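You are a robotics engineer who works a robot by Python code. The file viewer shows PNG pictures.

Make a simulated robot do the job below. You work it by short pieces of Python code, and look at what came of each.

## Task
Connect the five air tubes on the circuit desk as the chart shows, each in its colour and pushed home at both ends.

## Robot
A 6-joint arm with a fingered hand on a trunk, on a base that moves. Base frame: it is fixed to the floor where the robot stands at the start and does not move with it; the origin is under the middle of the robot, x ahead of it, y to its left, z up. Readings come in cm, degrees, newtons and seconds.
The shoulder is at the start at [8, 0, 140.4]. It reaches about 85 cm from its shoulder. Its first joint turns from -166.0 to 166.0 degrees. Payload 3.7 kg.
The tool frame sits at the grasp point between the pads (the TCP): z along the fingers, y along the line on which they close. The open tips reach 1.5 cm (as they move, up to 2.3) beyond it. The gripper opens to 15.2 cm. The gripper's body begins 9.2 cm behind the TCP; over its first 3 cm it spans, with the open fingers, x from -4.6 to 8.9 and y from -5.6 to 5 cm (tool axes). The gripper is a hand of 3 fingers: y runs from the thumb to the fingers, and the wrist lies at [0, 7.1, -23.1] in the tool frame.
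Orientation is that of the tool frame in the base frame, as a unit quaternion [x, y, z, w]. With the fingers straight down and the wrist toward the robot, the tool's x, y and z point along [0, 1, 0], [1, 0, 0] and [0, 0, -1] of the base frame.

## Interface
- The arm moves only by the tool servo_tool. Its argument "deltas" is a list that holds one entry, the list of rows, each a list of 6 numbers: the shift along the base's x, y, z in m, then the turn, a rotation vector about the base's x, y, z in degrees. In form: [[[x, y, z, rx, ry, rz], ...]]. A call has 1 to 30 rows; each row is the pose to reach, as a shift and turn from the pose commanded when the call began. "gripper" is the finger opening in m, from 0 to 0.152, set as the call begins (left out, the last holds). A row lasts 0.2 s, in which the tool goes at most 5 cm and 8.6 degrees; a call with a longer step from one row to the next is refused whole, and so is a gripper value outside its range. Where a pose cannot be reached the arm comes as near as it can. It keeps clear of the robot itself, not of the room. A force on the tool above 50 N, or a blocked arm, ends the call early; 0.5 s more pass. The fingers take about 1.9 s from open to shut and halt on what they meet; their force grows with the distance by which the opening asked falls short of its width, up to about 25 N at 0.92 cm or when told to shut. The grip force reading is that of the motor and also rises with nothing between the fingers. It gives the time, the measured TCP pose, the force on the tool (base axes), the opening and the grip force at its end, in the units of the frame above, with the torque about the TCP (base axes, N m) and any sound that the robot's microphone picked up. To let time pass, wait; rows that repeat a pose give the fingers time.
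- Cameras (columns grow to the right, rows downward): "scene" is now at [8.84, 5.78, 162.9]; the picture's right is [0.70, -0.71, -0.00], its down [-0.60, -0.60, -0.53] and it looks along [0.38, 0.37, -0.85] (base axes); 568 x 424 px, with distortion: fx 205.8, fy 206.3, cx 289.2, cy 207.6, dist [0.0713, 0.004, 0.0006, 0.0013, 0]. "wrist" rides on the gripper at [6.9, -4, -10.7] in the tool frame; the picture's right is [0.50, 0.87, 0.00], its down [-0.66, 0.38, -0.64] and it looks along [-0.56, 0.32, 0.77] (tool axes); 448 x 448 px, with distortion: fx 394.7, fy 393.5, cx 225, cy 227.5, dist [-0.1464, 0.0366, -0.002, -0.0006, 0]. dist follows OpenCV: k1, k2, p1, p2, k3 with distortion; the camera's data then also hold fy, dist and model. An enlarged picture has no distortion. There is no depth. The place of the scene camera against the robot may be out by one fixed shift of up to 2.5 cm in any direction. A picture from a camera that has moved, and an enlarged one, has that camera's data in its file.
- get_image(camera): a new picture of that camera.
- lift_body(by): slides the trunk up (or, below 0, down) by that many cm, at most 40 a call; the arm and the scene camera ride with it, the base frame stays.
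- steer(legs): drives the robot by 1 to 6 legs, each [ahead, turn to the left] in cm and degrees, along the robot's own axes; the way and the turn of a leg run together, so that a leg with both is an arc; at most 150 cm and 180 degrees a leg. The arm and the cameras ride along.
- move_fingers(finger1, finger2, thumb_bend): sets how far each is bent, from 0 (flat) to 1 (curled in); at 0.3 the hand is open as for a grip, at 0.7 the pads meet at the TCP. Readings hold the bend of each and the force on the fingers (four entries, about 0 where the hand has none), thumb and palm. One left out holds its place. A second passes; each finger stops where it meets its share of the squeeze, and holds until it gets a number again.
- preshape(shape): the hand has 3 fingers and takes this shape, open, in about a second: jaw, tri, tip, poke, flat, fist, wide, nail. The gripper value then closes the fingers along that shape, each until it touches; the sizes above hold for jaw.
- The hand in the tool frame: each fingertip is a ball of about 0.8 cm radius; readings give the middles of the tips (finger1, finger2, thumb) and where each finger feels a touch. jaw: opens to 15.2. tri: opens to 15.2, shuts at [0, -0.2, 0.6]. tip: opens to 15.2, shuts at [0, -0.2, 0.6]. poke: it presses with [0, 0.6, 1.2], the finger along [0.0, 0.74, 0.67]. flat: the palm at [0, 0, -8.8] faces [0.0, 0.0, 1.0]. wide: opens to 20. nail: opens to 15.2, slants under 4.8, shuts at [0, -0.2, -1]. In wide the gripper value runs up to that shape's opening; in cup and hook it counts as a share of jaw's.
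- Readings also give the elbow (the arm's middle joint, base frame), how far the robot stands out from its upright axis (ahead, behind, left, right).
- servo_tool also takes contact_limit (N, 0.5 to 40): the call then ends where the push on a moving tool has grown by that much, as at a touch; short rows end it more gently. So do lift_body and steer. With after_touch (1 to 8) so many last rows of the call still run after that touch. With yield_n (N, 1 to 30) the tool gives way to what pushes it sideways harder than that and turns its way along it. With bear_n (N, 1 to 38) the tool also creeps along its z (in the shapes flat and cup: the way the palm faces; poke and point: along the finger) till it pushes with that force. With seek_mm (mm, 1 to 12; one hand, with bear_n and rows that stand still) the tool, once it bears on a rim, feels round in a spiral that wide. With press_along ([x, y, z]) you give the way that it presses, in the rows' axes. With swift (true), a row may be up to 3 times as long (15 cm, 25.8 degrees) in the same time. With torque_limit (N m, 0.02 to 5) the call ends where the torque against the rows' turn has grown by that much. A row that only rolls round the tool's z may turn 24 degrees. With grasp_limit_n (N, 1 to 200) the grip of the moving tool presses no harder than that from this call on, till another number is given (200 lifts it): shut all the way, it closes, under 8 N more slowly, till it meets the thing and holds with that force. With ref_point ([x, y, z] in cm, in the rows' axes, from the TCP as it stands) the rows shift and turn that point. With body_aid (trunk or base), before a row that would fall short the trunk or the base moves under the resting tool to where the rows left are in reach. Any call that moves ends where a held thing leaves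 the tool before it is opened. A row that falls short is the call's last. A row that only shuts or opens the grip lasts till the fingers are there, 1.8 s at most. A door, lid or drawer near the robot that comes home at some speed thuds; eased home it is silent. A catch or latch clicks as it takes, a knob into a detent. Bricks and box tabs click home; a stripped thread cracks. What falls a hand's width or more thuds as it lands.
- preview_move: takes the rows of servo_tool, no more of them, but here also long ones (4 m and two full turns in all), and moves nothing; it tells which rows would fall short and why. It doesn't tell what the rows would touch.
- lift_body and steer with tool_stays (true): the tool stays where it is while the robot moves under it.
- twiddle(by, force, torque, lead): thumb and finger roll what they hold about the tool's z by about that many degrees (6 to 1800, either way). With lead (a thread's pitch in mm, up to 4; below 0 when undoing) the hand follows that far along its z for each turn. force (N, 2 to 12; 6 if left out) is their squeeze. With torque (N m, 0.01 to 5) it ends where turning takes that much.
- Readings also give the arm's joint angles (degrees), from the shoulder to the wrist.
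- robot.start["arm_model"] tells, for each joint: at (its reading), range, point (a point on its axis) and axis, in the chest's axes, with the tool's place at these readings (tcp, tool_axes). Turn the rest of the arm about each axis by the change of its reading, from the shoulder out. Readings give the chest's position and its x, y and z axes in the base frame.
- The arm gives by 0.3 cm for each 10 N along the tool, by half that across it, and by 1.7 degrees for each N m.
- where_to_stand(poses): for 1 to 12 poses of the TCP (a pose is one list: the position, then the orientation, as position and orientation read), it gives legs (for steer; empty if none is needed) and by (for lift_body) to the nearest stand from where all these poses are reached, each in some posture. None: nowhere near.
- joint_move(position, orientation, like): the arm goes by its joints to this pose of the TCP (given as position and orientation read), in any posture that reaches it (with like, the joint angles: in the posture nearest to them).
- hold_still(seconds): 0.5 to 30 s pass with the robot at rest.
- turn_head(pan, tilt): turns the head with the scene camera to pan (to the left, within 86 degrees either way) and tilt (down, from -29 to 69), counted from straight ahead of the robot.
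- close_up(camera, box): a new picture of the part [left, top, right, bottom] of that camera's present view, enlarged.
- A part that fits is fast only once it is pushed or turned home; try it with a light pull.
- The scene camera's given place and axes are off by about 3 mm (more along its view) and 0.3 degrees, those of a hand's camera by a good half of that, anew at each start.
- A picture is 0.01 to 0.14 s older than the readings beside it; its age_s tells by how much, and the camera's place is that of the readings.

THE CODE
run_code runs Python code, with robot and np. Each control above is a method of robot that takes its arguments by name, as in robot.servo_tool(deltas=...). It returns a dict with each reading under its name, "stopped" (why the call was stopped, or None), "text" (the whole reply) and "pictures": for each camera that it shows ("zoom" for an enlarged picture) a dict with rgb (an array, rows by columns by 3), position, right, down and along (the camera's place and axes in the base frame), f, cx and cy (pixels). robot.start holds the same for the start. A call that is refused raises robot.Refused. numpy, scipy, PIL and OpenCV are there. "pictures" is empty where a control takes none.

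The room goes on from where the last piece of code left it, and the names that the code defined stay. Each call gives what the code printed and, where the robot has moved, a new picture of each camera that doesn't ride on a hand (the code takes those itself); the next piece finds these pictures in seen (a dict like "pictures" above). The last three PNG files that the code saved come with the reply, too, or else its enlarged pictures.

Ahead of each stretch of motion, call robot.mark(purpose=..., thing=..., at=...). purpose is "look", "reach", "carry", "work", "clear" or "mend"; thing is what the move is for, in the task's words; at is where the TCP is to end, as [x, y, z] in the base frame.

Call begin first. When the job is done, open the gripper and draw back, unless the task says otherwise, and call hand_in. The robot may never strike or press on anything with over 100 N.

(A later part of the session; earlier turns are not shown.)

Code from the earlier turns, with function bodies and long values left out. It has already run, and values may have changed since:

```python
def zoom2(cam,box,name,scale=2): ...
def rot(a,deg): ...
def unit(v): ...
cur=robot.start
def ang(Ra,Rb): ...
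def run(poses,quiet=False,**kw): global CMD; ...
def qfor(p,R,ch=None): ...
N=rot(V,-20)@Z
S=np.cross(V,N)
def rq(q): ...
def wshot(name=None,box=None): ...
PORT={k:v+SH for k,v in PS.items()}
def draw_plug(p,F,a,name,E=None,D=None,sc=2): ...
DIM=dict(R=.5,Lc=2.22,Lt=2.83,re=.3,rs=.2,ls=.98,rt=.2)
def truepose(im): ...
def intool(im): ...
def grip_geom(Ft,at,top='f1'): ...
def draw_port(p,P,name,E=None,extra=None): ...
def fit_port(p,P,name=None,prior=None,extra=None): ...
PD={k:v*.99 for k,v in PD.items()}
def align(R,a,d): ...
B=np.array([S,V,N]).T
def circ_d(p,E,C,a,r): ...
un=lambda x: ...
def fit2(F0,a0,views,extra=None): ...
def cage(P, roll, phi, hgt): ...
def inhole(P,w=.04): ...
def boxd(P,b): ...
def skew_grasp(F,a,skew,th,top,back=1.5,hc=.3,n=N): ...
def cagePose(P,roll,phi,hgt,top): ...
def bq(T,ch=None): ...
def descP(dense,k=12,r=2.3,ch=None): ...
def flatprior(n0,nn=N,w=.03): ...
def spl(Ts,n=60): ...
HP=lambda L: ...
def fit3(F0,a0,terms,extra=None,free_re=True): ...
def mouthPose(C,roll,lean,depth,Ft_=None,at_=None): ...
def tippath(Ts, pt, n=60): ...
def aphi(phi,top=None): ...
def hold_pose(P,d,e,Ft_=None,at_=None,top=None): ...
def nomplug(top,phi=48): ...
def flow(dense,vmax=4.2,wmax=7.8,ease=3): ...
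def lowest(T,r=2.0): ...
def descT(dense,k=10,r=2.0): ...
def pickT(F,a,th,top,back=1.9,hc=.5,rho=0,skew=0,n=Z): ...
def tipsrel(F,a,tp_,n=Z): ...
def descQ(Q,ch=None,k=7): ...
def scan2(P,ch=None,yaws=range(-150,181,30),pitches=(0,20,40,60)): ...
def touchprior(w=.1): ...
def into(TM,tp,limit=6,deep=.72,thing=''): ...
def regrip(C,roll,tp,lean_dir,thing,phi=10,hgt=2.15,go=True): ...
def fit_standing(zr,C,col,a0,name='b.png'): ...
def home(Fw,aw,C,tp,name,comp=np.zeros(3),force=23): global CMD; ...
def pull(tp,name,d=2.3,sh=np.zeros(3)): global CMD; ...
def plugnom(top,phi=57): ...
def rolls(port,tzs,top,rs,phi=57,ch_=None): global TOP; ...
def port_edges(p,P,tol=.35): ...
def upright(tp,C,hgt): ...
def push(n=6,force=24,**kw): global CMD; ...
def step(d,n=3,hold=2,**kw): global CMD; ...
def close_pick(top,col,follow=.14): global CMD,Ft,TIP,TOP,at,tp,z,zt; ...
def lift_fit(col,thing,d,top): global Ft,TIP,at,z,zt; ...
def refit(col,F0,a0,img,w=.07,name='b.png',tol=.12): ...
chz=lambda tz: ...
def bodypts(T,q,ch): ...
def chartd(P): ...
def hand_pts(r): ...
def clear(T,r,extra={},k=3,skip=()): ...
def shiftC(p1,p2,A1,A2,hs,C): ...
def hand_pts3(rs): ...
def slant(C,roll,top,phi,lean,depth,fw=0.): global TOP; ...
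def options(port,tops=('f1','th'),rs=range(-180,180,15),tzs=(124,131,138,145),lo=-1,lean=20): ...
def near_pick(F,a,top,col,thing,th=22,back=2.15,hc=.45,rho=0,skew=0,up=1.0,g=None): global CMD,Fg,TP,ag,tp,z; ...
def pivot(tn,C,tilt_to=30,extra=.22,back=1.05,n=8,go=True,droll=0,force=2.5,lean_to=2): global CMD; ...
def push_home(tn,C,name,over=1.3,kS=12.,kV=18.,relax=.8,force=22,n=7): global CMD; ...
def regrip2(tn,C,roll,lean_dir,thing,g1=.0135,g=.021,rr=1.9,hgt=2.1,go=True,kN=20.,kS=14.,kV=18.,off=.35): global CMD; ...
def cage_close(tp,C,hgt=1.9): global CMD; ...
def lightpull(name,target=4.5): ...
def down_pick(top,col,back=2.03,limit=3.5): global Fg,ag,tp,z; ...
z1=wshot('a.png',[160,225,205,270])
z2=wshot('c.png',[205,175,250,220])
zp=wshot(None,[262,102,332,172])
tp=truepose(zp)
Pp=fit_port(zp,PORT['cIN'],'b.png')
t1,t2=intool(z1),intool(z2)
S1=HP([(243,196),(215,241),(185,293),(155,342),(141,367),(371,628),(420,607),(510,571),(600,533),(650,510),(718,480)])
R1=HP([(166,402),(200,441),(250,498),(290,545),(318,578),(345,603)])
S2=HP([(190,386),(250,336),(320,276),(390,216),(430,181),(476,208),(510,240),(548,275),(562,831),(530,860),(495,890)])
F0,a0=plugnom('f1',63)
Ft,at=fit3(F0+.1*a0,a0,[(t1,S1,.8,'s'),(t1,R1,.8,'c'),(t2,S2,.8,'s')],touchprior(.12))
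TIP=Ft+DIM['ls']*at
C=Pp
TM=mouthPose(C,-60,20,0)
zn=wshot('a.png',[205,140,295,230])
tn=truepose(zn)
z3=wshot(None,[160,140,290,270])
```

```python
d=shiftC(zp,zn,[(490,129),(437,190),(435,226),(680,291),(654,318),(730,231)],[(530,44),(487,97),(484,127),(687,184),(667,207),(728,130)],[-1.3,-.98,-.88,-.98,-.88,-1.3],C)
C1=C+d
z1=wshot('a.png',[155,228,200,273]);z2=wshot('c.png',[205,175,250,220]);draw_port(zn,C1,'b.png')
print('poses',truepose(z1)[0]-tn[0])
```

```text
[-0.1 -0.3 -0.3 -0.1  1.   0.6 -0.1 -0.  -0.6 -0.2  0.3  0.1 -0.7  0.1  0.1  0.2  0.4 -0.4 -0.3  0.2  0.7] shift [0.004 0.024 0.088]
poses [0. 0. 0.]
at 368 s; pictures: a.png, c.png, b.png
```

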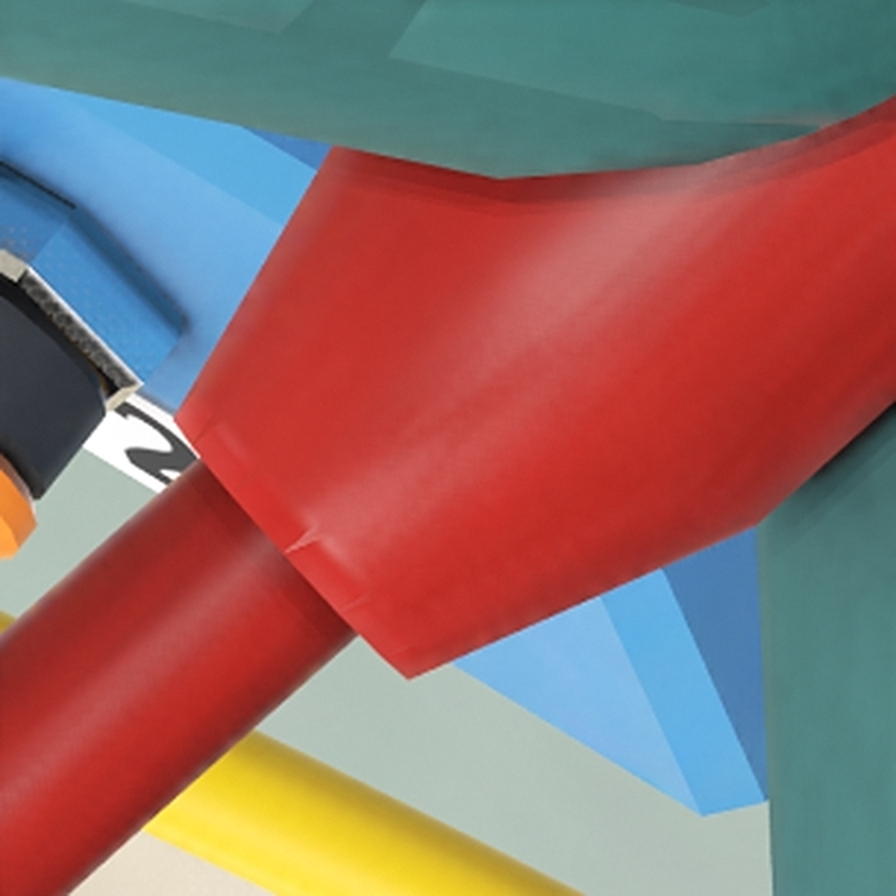

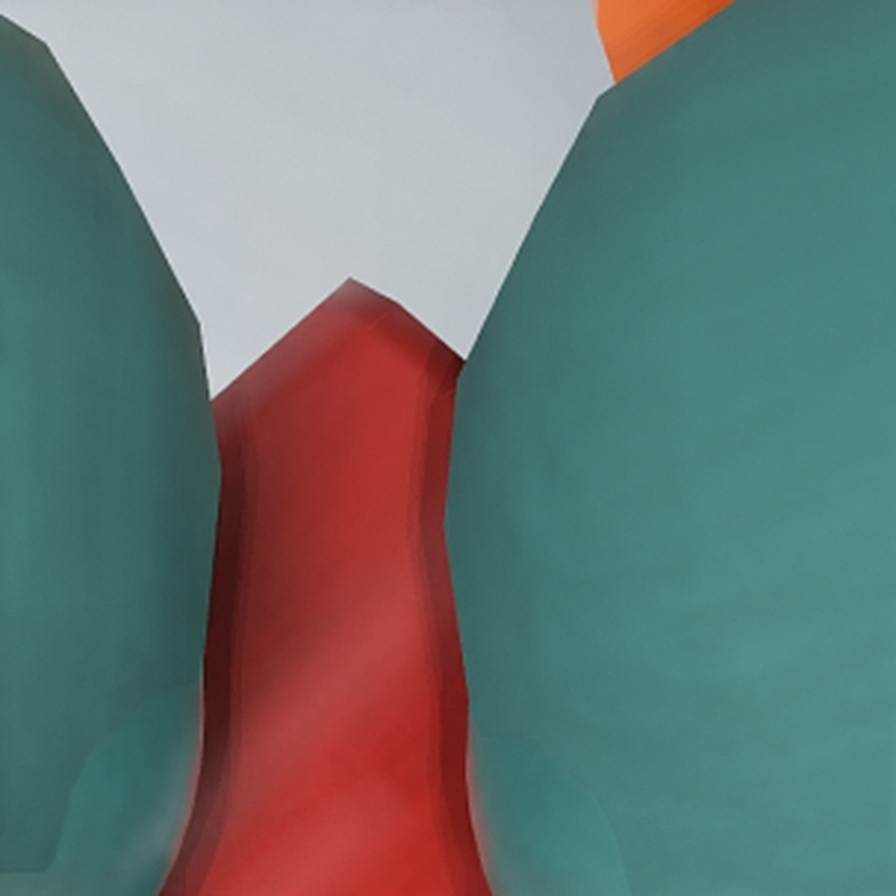

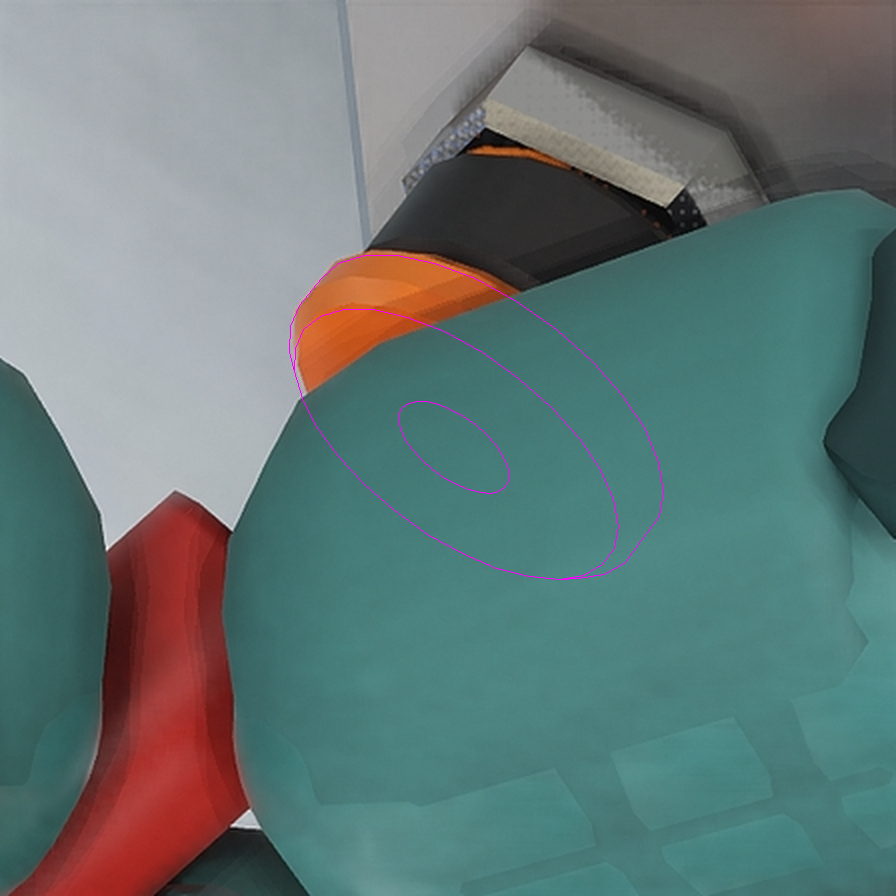

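```python
t1,t2=intool(z1),intool(z2)
S1=HP([(330,148),(278,237),(225,328),(190,390),(174,417),(408,679),(455,660),(597,597),(662,568),(755,524)])
R1=HP([(200,458),(240,503),(285,553),(325,598),(357,632),(385,658)])
S2=HP([(212,400),(260,358),(310,313),(398,302),(430,330),(464,361)])
Ft,at=fit3(Ft-.17*at,at,[(t1,S1,.8,'s'),(t1,R1,.8,'c'),(t2,S2,.8,'s')],touchprior(.12));grip_geom(Ft,at,'f1');TIP=Ft+DIM['ls']*at
print('tip',(tn[0]+tn[1]@TIP-C1)@B,'axis',(tn[1]@at)@B)
Ts=pivot(tn,C1,25,extra=.1,go=False,lean_to=3)
```

```text
[ 0.   0.1  0.1 -0.5 -0.3 -0.6  0.4  0.3  0.1 -1.5  0.  -0.2 -0.2  0.2 -0.  -0.9 -0.1 -0.3  0.1  4.4  0.1 -1.9 -1.6 -1.2  0.   0.   0.1] sd [0.002 0.013 0.009 0.006 0.003]
plug in tool [ 0.302  0.062 -0.035] [0.734 0.426 0.529] phi 58.1 lat -0.10 yaw 0.1
   f1 (fwd,lat,up) [0.25  0.119 1.292]
   f2 (fwd,lat,up) [-1.341  1.196  0.284]
   th (fwd,lat,up) [-1.275 -1.     0.335]
   touch f1 [0.041 0.197 0.384]
   touch f2 [-1.103  0.39  -0.189]
   touch th [-1.124 -0.397 -0.186]
tip [-0.082  0.043 -0.189] axis [ 0.132 -0.266 -0.955]
pivot point from [-0.348  0.577  1.73 ] to [-0.003  0.004  1.709] tilt 40.851523525563245
[(-15, 17, 84, 62, -65, 130), (-21, 15, 94, 42, -63, 138)] [[(0.51, 'f1t', 'cIN'), (0.95, 'f1k', 'cyl'), (3.59, 'f1k', 'panel')], [(0.81, 'f1t', 'cIN'), (1.44, 'f1k', 'cyl'), (4.08, 'f1k', 'panel')], [(1.0, 'f1t', 'cIN'), (1.82, 'f1k', 'cyl'), (4.45, 'f1k', 'panel')]]
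at 368 s; pictures: none, as the robot has not moved
```

```python
Ts=pivot(tn,C1,25,extra=.2,back=1.1,go=False,lean_to=3)
robot.mark(purpose='work',thing='stand the red plug upright in cylinder IN',at=[float(x) for x in Ts[-1][0]])
CMD=tn;r=run(Ts+[Ts[-1]],bear_n=3.0,press_along=[float(x) for x in -N],grasp_limit_n=6,gripper=0.0);print('F',np.array(cur['wrist_force'])@B)
zn=wshot('a.png',[160,130,300,270]);tn=truepose(zn);draw_port(zn,C1,'b.png')
```

```text
pivot point from [-0.354  0.591  1.777] to [ 0.049 -0.078  1.759] tilt 40.851523525563245
[(-15, 17, 84, 62, -65, 130), (-21, 15, 94, 42, -63, 138)] [[(0.52, 'f1t', 'cIN'), (0.96, 'f1k', 'cyl'), (3.59, 'f1k', 'panel')], [(0.85, 'f1t', 'cIN'), (1.45, 'f1k', 'cyl'), (4.08, 'f1k', 'panel')], [(1.06, 'f1t', 'cIN'), (1.83, 'f1k', 'cyl'), (4.46, 'f1k', 'panel')]]
t 370.1 stop None p [48.06, 83.4, 93.57] F [-2.9, 2.1, 3.1] M [0.05, 0.01, 0.05] gap 0.64 grip 6.1 q [-21.2, 14.6, 0.0, 93.5, 42.9, -62.8, 137.2]
   tips [[0.46, 0.24, -1.42], [-1.03, 0.55, -0.9], [0.01, -1.31, -1.01]] ff [0.0, 9.6, 0.0, 0.0, 8.6, 0.0] bend [0.77, 0.73, 0.6] chest [7.14, 44.49, 139.74]
   >> touch: [-, [-0.88, -0.03, -0.56], [-0.39, -0.78, -0.58]]
   >> joints allow a turn about the tool's z of: [20.0, -90.0]
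F [-1.212  2.641  3.74 ]
at 370 s; pictures: scene, a.png, b.png
```

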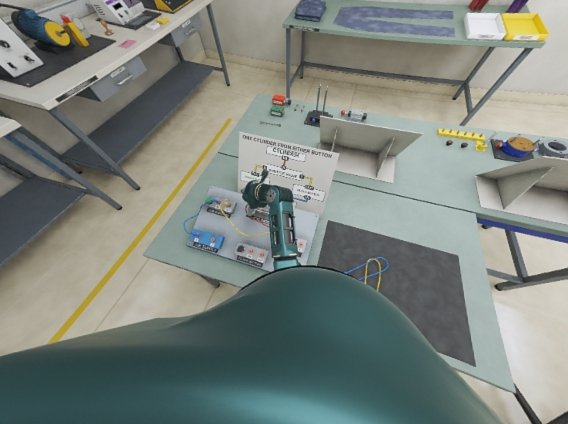

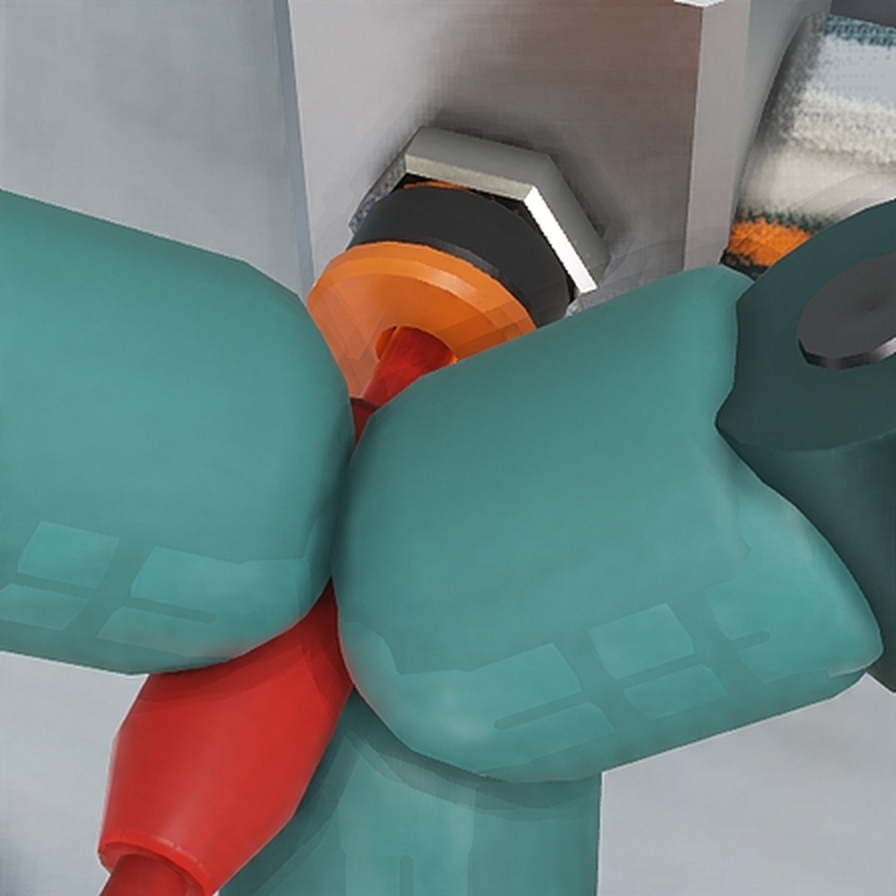

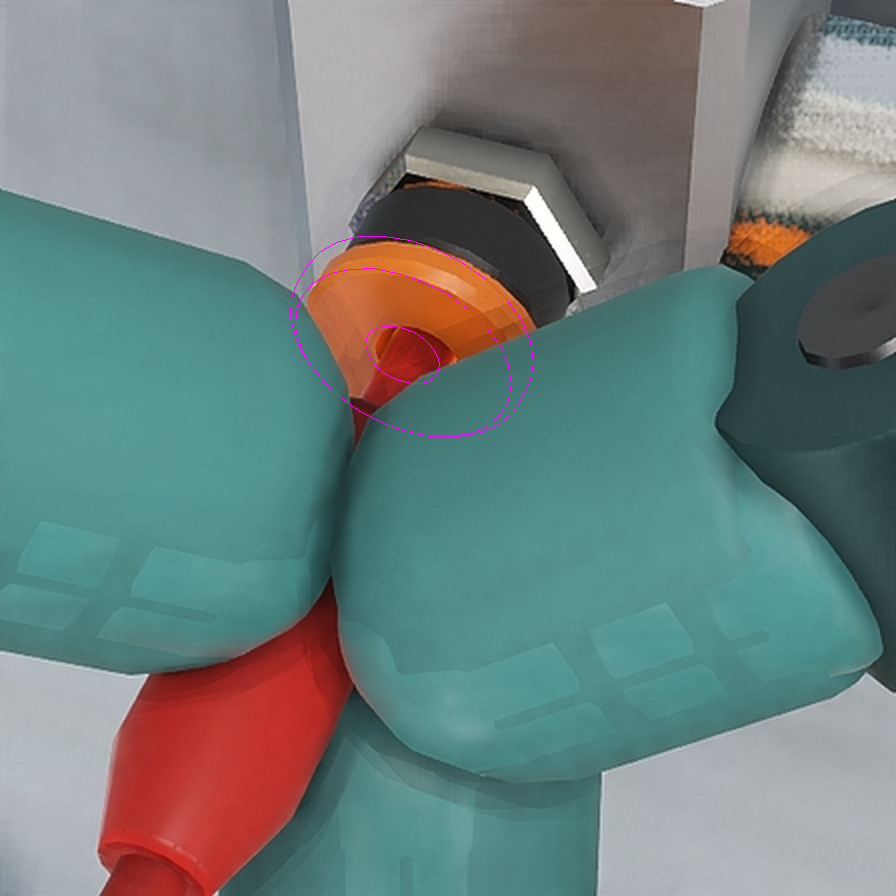

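```python
d=shiftC(zp,zn,[(490,129),(437,190),(435,226),(680,291),(654,318),(730,231),(780,511)],[(422,126),(405,152),(405,173),(535,186),(523,201),(549,153),(596,288)],[-1.3,-.98,-.88,-.98,-.88,-1.3,-.98],C)
C2=C+d
zr=wshot('c.png',[165,218,225,278])
F,a=fit_standing(zr,C2,'r',unit(-N+.1*(rot(N,-60)@S)));draw_plug(zn,F,a,'a.png')
```

```text
[-0.5 -1.4  0.1  1.4  0.3 -0.3 -0.5 -0.4  0.1 -0.2  0.3  1.9  0.1 -0.1  0.1 -0.7  0.7 -0.4  0.4 -0.3  0.2 -0.4 -0.5  0.1] shift [-0.048 -0.054  0.029]
standing: free tip [-0.67   0.414 -0.693] | tip [ 0.017  0.08  -0.438] axis [ 0.234 -0.059 -0.97 ] med 0.99
at 370 s; pictures: c.png, b.png, a.png
```

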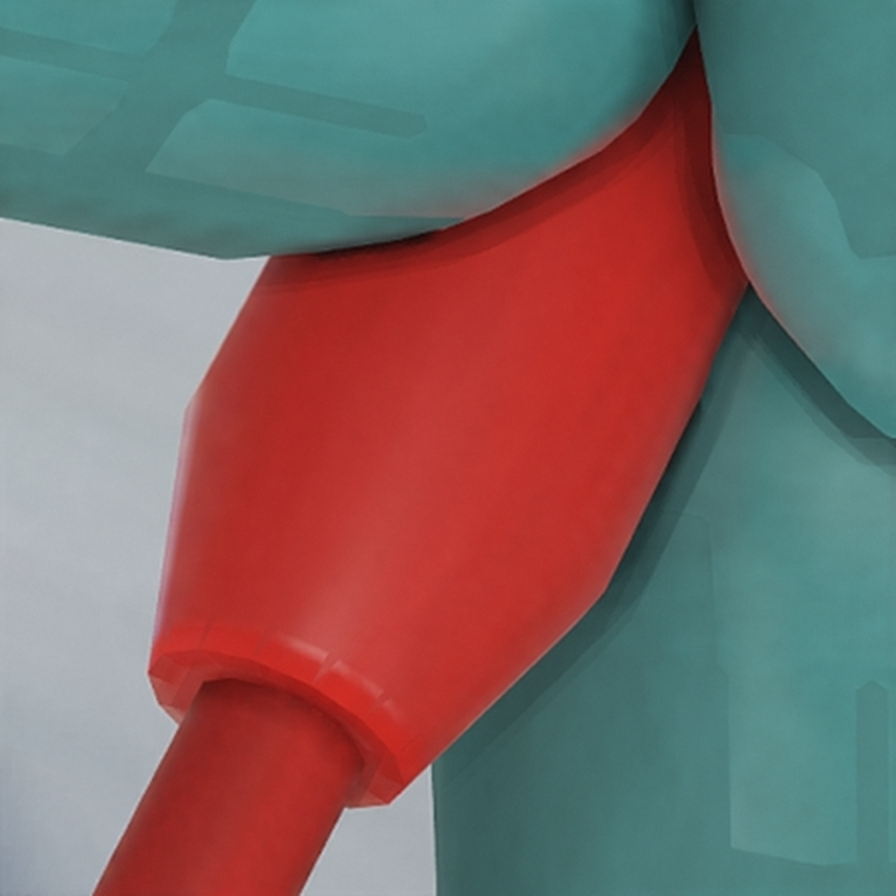

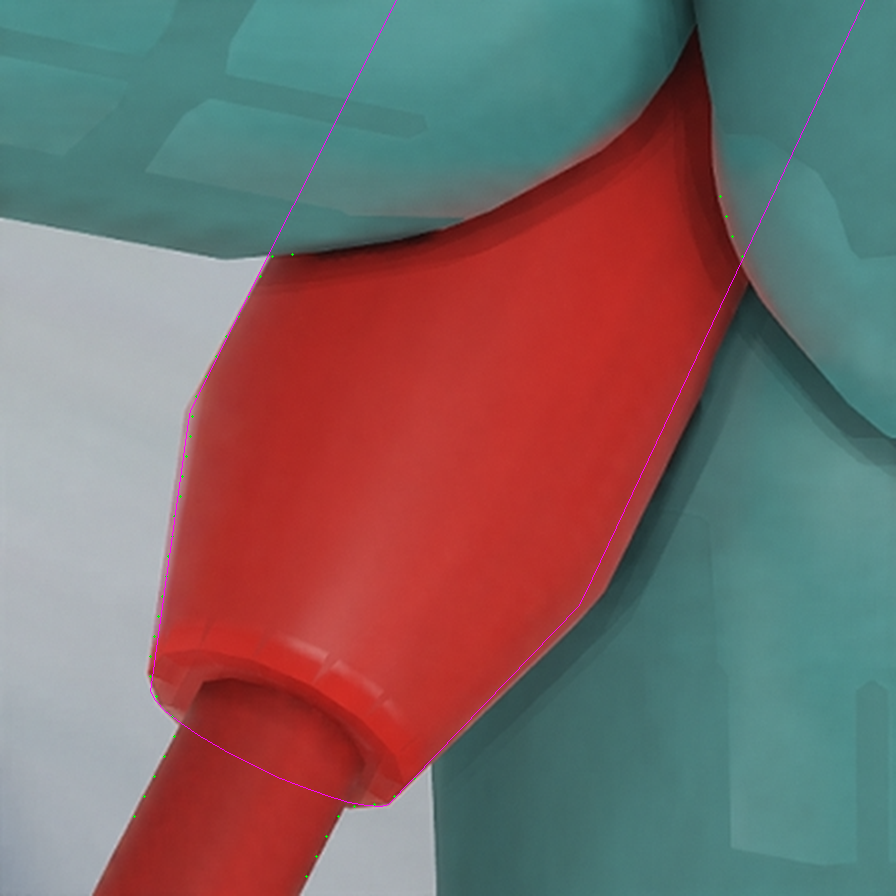

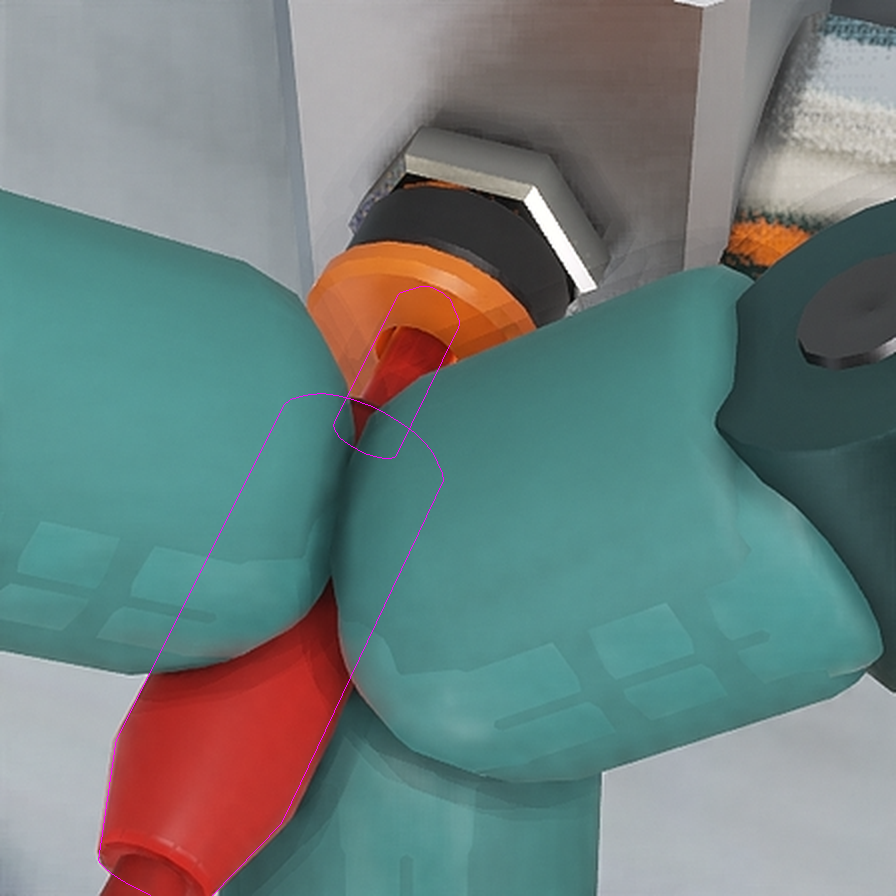

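```python
S1=HP([(269,257),(228,333),(187,410),(168,540),(148,672),(160,702),(180,722),(345,807),(390,804),(432,762),(520,678),(605,596),(655,492),(700,396),(746,290)])
R1=HP([(148,672),(165,654),(205,647),(255,660),(312,686),(360,722),(392,756),(401,784),(160,702),(180,722),(345,807),(388,804)])
S2=HP([(352,398),(372,403)]);
F,a=fit3(F,a,[(zr,S1,1.,'s'),(zr,R1,1.5,'c')],lambda F_,a_:inhole(C2,.04)(F_,a_))
print('tip',(F+a*DIM['ls']-C2)@B,'axis',a@B);draw_plug(zr,F,a,'b.png',S1);draw_plug(zn,F,a,'a.png')
Ft,at=tn[1].T@(F-tn[0]),tn[1].T@a;grip_geom(Ft,at)
```

```text
[-0.9 -1.1  1.4  0.9  0.7 -0.4 -2.8  0.2  0.6 -0.6 -0.2  1.4  0.8 -0.2 -3.   0.2 -0.3  1.   0.5  0.4 -0.6 -0.6 -0.9 -0.4 -1.2 -0.  -0.  -0.  -0.2 -0.5 -0.1] sd [0.016 0.039 0.01  0.023 0.007]
tip [-0.016 -0.006 -0.259] axis [ 0.054 -0.022 -0.998]
plug in tool [-0.177 -0.212  0.317] [0.428 0.19  0.884] phi 27.9 lat -0.09 yaw -2.8
   f1 (fwd,lat,up) [-1.177 -0.024  1.497]
   f2 (fwd,lat,up) [-1.296  1.017  0.277]
   th (fwd,lat,up) [-1.302 -1.117  0.247]
   touch f2 [-1.041  0.459 -0.038]
   touch th [-0.992 -0.435 -0.008]
at 370 s; pictures: b.png, a.png
```

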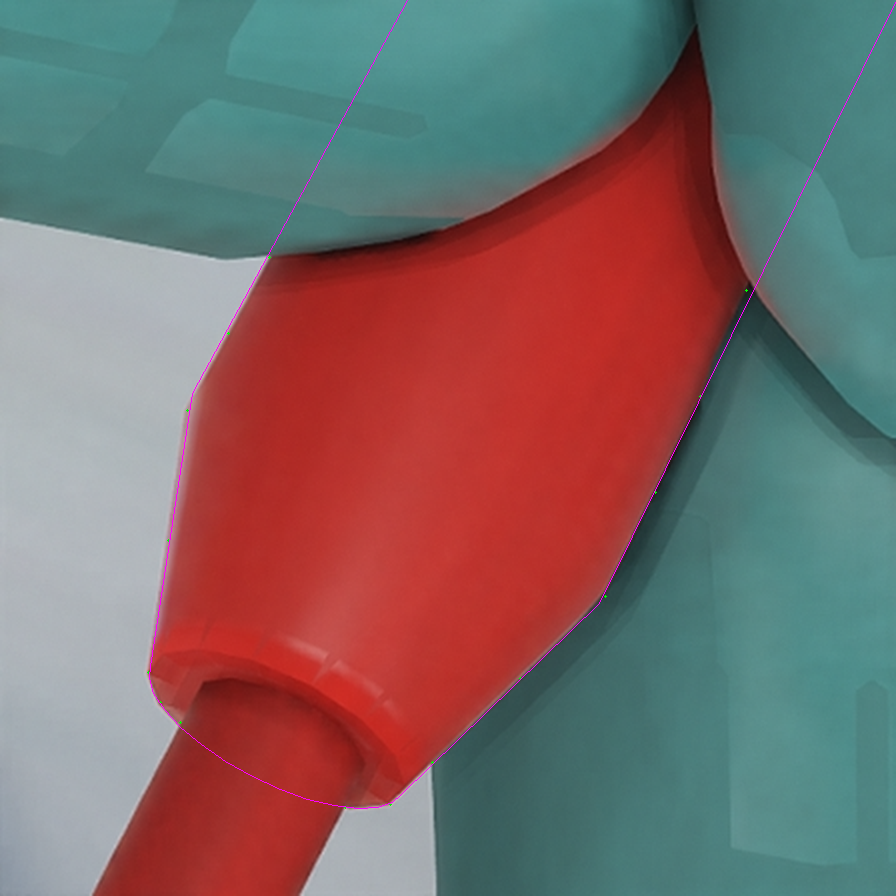

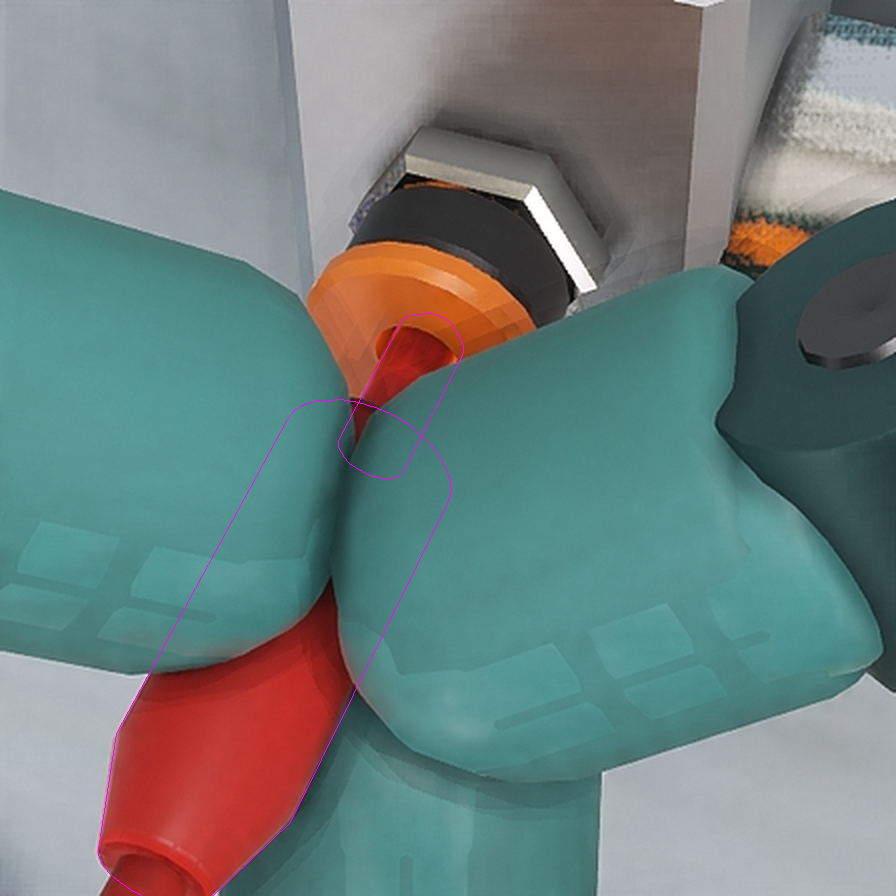

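```python
robot.mark(purpose='work',thing='start the red plug into cylinder IN',at=[float(x) for x in tn[0]-.2*N])
r=push(4,8,grasp_limit_n=10)
zn2=wshot('a.png',[160,130,300,270]);tn2=truepose(zn2);zr=wshot('c.png',[165,218,225,278]);print((tn2[0]-tn[0])@B)
```

```text
t 371.0 stop None p [48.08, 83.34, 93.5] F [-4.7, 2.1, 4.1] M [0.06, -0.01, 0.02] gap 0.55 grip 9.9 q [-21.2, 14.7, 0.0, 93.0, 43.0, -62.5, 136.9]
   tips [[0.43, 0.26, -1.41], [-1.12, 0.69, -0.96], [0.04, -1.16, -0.96]] ff [2.4, 13.0, 0.1, 0.1, 12.2, 0.1] bend [0.77, 0.73, 0.6] chest [7.11, 44.46, 139.74]
   >> mean force: [-4.22, 2.05, 4.13]
   >> touch: [[-0.04, -0.16, -0.76], [-0.93, -0.04, -0.4], [-0.42, -0.74, -0.46]]
   >> joints allow a turn about the tool's z of: [20.0, -90.0]
F [-2.526  3.004  5.283] heard None
[ 0.12   0.087 -0.159]
at 371 s; pictures: scene, a.png, c.png
```

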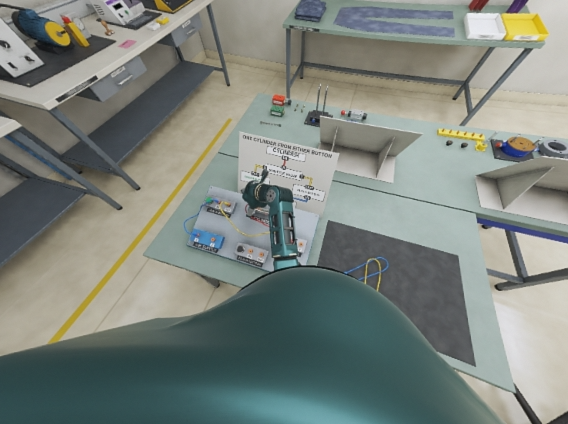

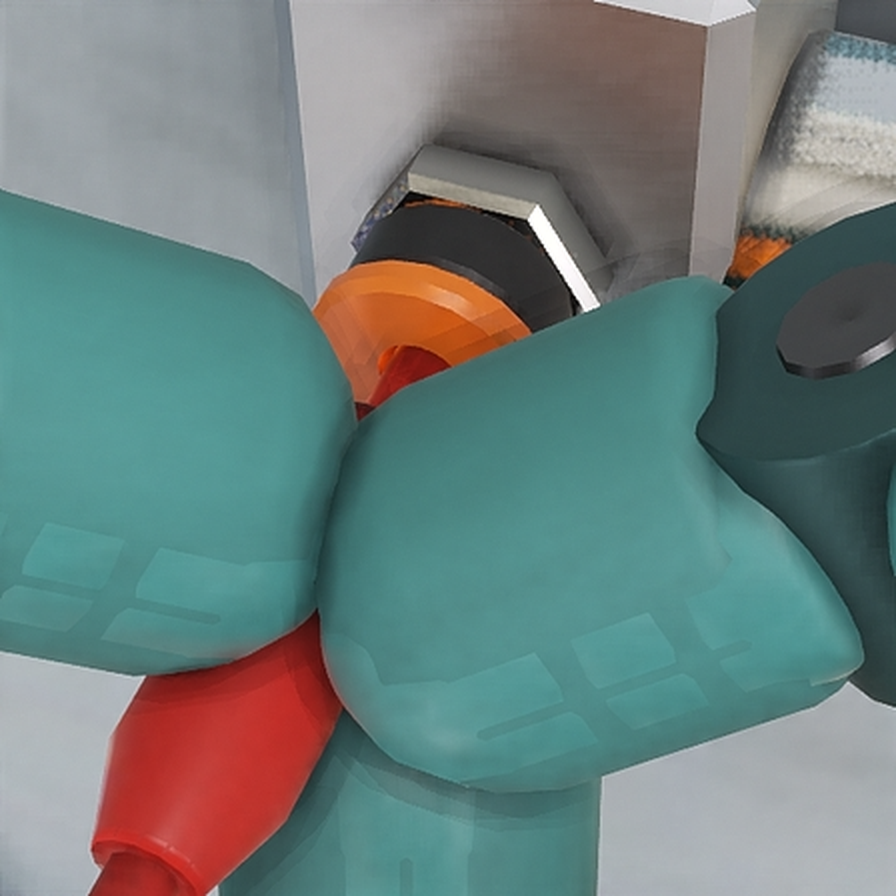

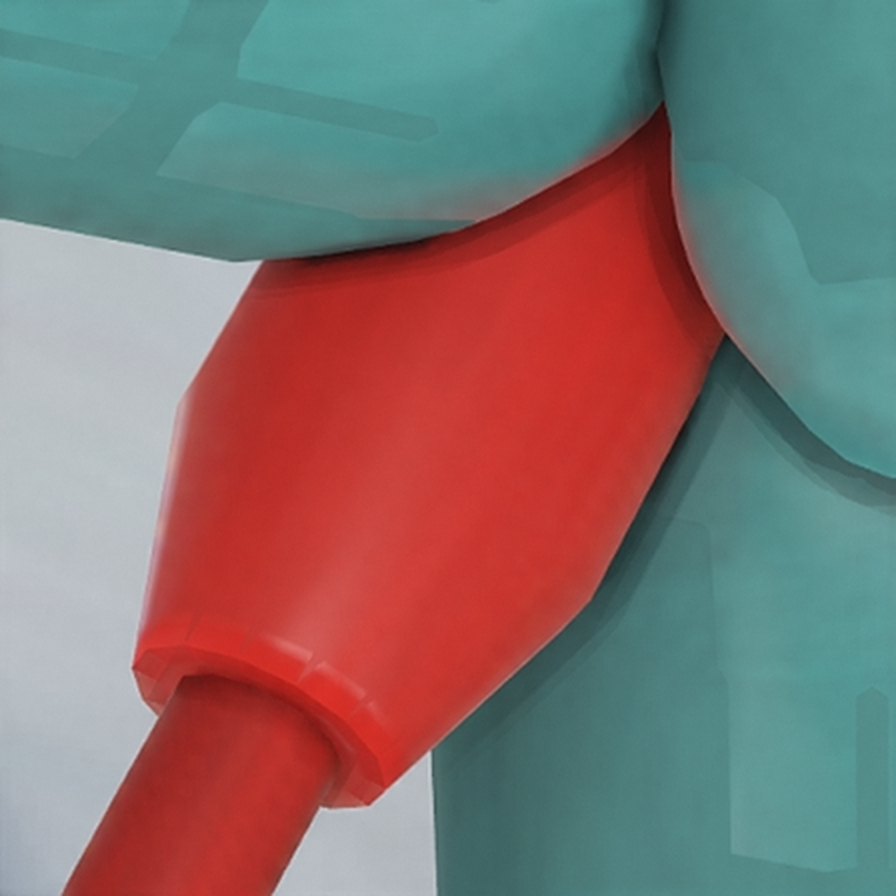

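```python
d=shiftC(zp,zn2,[(490,129),(437,190),(435,226),(680,291),(654,318),(730,231),(780,511)],[(425,144),(409,170),(409,191),(540,205),(527,220),(553,171),(600,305)],[-1.3,-.98,-.88,-.98,-.88,-1.3,-.98],C)
C2=C+d;tn=tn2
S1=HP([(261,261),(220,335),(178,408),(155,540),(133,666),(143,697),(160,714),(327,807),(369,805),(432,746),(510,675),(589,602),(640,505),(685,415),(722,340)])
R1=HP([(133,666),(150,649),(190,644),(240,657),(300,684),(345,719),(376,754),(386,786),(143,697),(160,714),(327,807),(369,805)])
F,a=fit3(F,a,[(zr,S1,1.,'s'),(zr,R1,1.5,'c')],lambda F_,a_:inhole(C2,.04)(F_,a_))
print('tip',(F+a*DIM['ls']-C2)@B,'axis',a@B);draw_plug(zn2,F,a,'a.png')
Ft,at=tn[1].T@(F-tn[0]),tn[1].T@a;grip_geom(Ft,at)
zoom2('scene',[220,170,340,270],'s0.png')
```

```text
[-0.2 -1.3  0.1  1.5  0.3 -0.3 -0.9 -0.9  0.  -0.6  0.3  2.2  0.2  0.6  0.4 -0.6  0.7 -0.6  0.5 -0.3 -0.1  0.3 -0.1 -0.4] shift [ 0.016 -0.014 -0.058]
[-0.7 -1.6  1.6  1.   0.5  0.1 -1.5  0.4  0.6 -0.9 -0.5  0.7  0.8 -0.2 -1.2  0.1 -0.7  0.1  0.   0.6 -0.1 -0.2  0.  -0.1 -1.1  0.1  0.2  0.1 -0.6 -0.2  0.3] sd [0.021 0.034 0.009 0.021 0.007]
tip [-0.004  0.007 -0.322] axis [ 0.042 -0.039 -0.998]
plug in tool [-0.199 -0.182  0.309] [0.423 0.213 0.881] phi 28.3 lat -0.06 yaw -1.5
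   f1 (fwd,lat,up) [-1.154  0.016  1.488]
   f2 (fwd,lat,up) [-1.321  1.176  0.299]
   th (fwd,lat,up) [-1.225 -1.005  0.338]
   touch f1 [-0.87  -0.093  0.636]
   touch f2 [-0.903  0.467 -0.153]
   touch th [-0.89  -0.396 -0.056]
at 371 s; pictures: a.png, s0.png
```

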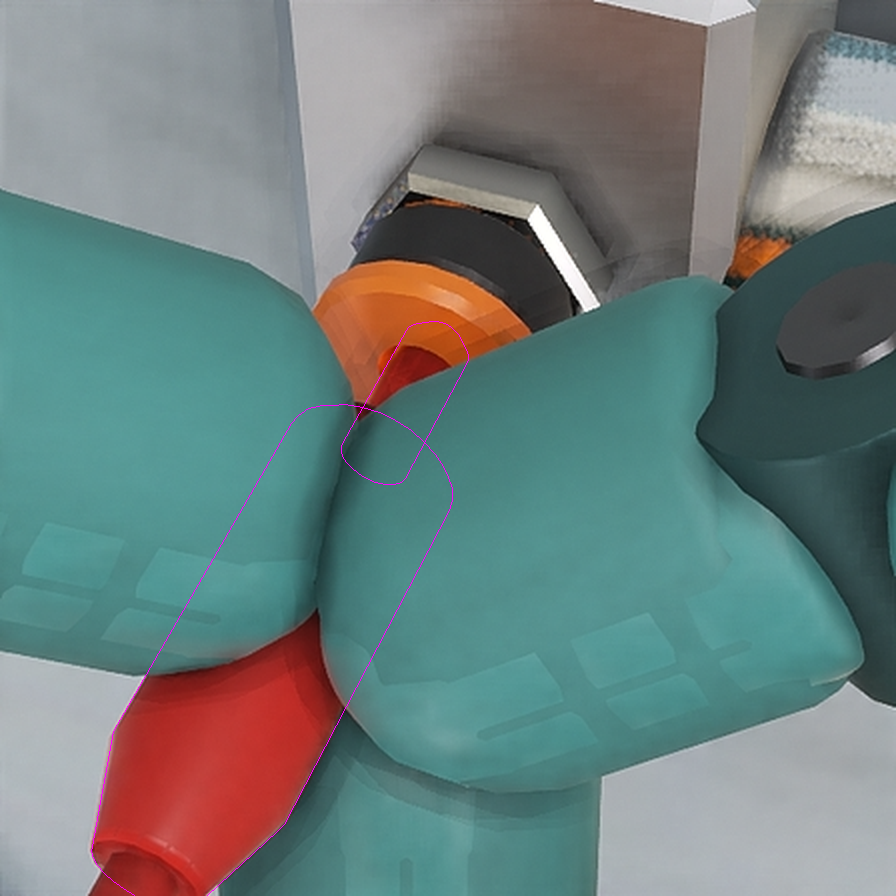

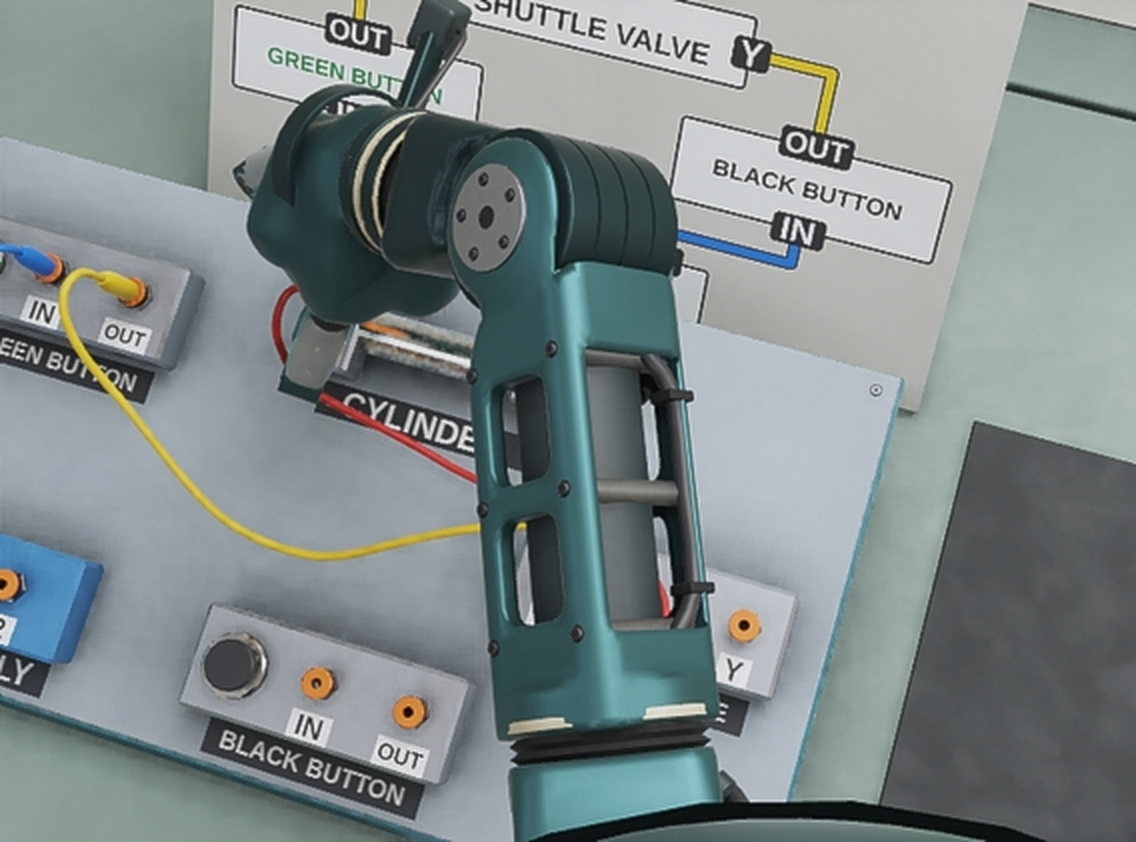

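```python
r=push(5,9.5)
zn2=wshot('a.png',[160,130,300,270]);tn2=truepose(zn2);zr=wshot('c.png',[165,218,225,278]);print((tn2[0]-tn[0])@B)
```

```text
t 372.2 stop None p [48.19, 83.38, 93.38] F [-6.4, 1.8, 7.5] M [0.04, 0.03, 0.03] gap 0.6 grip 10.2 q [-21.2, 14.8, 0.0, 92.6, 43.3, -62.2, 136.5]
   tips [[0.43, 0.26, -1.41], [-1.12, 0.69, -0.96], [0.04, -1.16, -0.96]] ff [3.6, 13.0, 0.1, 0.1, 12.6, 0.0] bend [0.78, 0.73, 0.6] chest [6.97, 44.5, 139.79]
   >> mean force: [-5.3, 1.74, 6.54]
   >> touch: [[-0.12, -0.31, -0.79], [-0.92, 0.0, -0.39], [-0.46, -0.76, -0.45]]
   >> joints allow a turn about the tool's z of: [20.0, -90.0]
F [-2.985  3.052  9.068] heard None
[-0.098  0.145 -0.219]
at 372 s; pictures: scene, a.png, c.png
```

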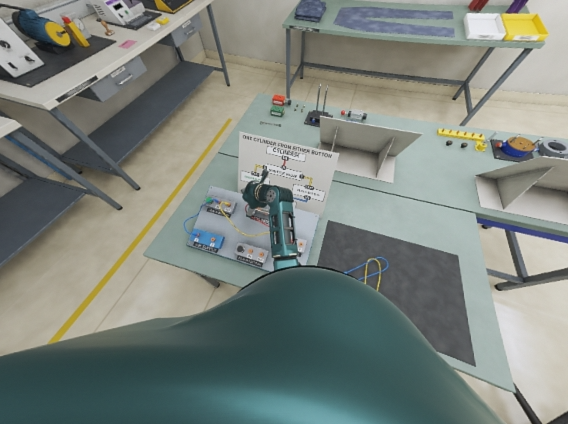

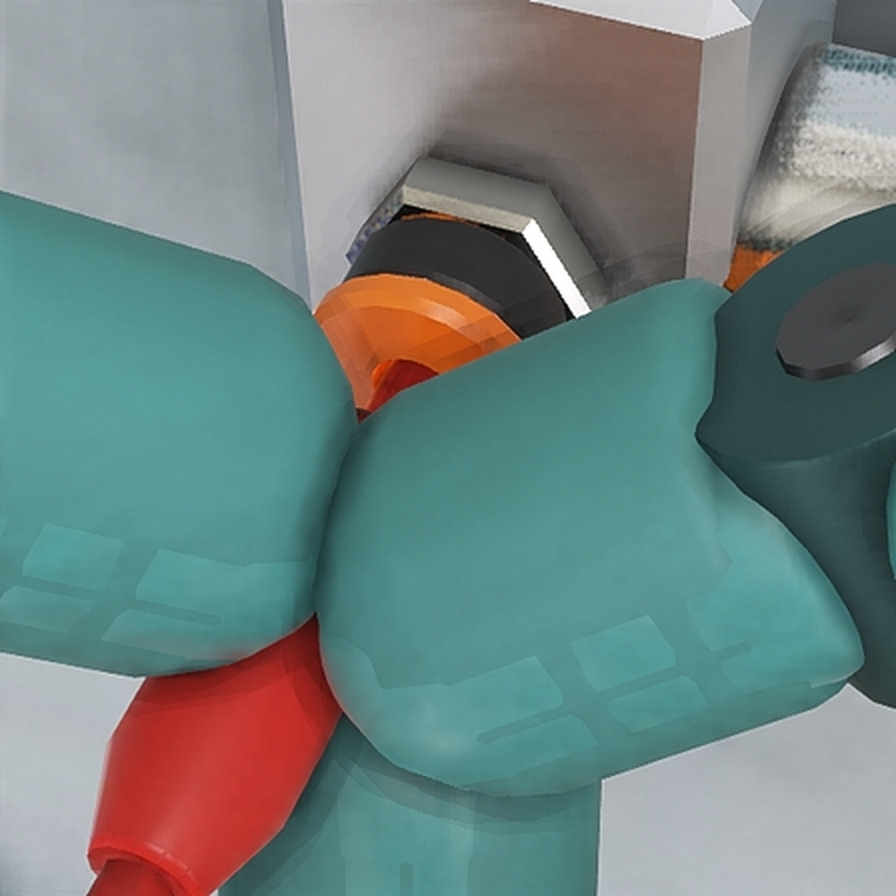

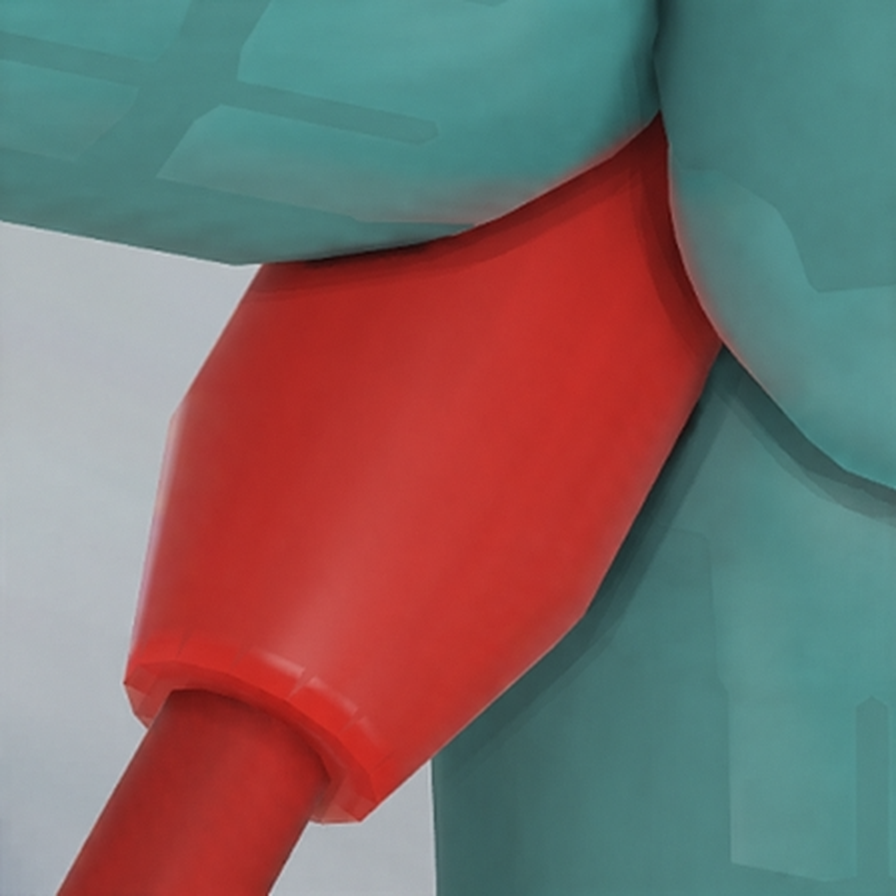

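```python
d=shiftC(zp,zn2,[(490,129),(437,190),(435,226),(680,291),(654,318),(730,231)],[(420,156),(403,183),(403,204),(534,219),(521,234),(547,183)],[-1.3,-.98,-.88,-.98,-.88,-1.3],C)
C2=C+d;tn=tn2
S1=HP([(261,264),(217,342),(172,420),(148,552),(124,683),(134,712),(148,727),(313,821),(361,822),(432,757),(505,690),(582,617),(635,515),(680,425),(718,350)])
R1=HP([(124,683),(141,665),(181,660),(231,673),(291,700),(336,735),(368,770),(377,802),(134,712),(148,727),(313,821),(361,822)])
F,a=fit3(F,a,[(zr,S1,1.,'s'),(zr,R1,1.5,'c')],lambda F_,a_:inhole(C2,.04)(F_,a_))
print('tip',(F+a*DIM['ls']-C2)@B,'axis',a@B)
Ft,at=tn[1].T@(F-tn[0]),tn[1].T@a
for ro in (-60,-50): print(ro,rq(qfor(*cagePose(C2,ro,0,2.1,'f1'))))
ld=unit(-(rot(N,-60)@S)-.3*S);print(ld@B)
regrip2(tn,C2,-58,ld,'red plug in cylinder IN',go=False,off=.25)
```

```text
[-0.5 -1.2 -0.1  1.5  0.2 -0.1 -0.6 -0.7  0.3 -0.3  0.8  3.4 -0.1 -1.   0.3 -0.3  0.7  0.2  0.2  0.8 -0.3] shift [ 0.031  0.083 -0.05 ]
[-1.  -1.6  1.4  0.7  0.1  0.2 -0.8 -1.2  0.8 -0.2  0.2  0.7  0.4 -0.7 -1.4 -0.1 -1.   0.1  0.2  0.8  0.   0.  -0.5 -0.  -0.7 -0.   0.3  0.1 -1.6 -0.5  0.5] sd [0.022 0.039 0.01  0.025 0.007]
tip [-0.009  0.01  -0.466] axis [ 0.05  -0.042 -0.998]
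-60 (-37, 14, 98, 5, -60, 152)
-50 (-35, 15, 97, 12, -64, 140)
[-0.679  0.735  0.   ]
9 rows; qmin [-37.  14.  92.   6. -63. 136.] qmax [-21.  15.  98.  44. -61. 150.] end [-37.  14.  98.   6. -61. 150.] maxstep 9.0
[[(0.74, 'f1t', 'cIN'), (1.26, 'f1k', 'cyl')], [(1.14, 'f1t', 'cIN'), (1.97, 'f1d', 'cyl')]] [[(1.4, 'f1t', 'cIN'), (2.27, 'f1t', 'cyl')], [(1.48, 'f1t', 'cIN'), (2.55, 'f1t', 'cyl')]]
at 372 s; pictures: none, as the robot has not moved
```

```python
r=regrip2(tn,C2,-58,ld,'red plug in cylinder IN',off=.25)
zs=wshot('a.png',[170,120,300,290]);tp=truepose(zs)
C3=fit_port(zs,C2,'c.png',prior=.15);F,a=fit_standing(zs,C3,'r',unit(-N-.12*ld))
```

```text
9 rows; qmin [-37.  14.  92.   6. -63. 136.] qmax [-21.  15.  98.  44. -61. 150.] end [-37.  14.  98.   6. -61. 150.] maxstep 9.0
[[(0.74, 'f1t', 'cIN'), (1.26, 'f1k', 'cyl')], [(1.14, 'f1t', 'cIN'), (1.97, 'f1d', 'cyl')]] [[(1.4, 'f1t', 'cIN'), (2.27, 'f1t', 'cyl')], [(1.48, 'f1t', 'cIN'), (2.55, 'f1t', 'cyl')]]
t 373.7 stop None p [47.85, 83.48, 93.86] F [-0.6, 0.1, 0.1] M [0.0, 0.01, 0.0] gap 1.34 grip 0.1 q [-27.8, 13.9, 0.0, 98.2, 26.9, -62.5, 143.7]
   tips [[1.3, 0.73, -1.03], [-1.31, 0.77, -1.05], [-0.04, -1.45, -0.96]] ff [0.0, 0.3, 0.0, 0.0, 0.0, 0.0] bend [0.72, 0.72, 0.59] chest [7.14, 44.48, 139.63]
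   >> touch: [-, [-0.99, -0.02, -0.95], -]
   >> joints allow a turn about the tool's z of: [20.0, -90.0]
t 374.7 stop None p [47.73, 83.73, 93.87] F [0.3, -0.4, -0.1] M [0.01, 0.01, 0.02] gap 2.1 grip 0.0 q [-37.3, 14.1, 0.0, 98.8, 5.4, -61.6, 151.2]
   tips [[1.57, 0.9, -1.05], [-1.69, 0.94, -0.98], [0.05, -1.89, -0.96]] ff [0.0, 0.1, 0.0, 0.1, 0.1, 0.1] bend [0.71, 0.7, 0.56] chest [7.19, 44.47, 139.63]
   >> joints allow a turn about the tool's z of: [10.0, -100.0]
port [48.315 83.776 92.747] moved [-0.048 -0.032  0.029] n 195 rms 0.39 sd 0.040
standing: free tip [-0.216 -0.026 -0.772] | tip [-0.147 -0.026 -0.732] axis [ 0.301 -0.088 -0.949] med 0.34
at 375 s; pictures: scene, a.png, c.png, b.png
```

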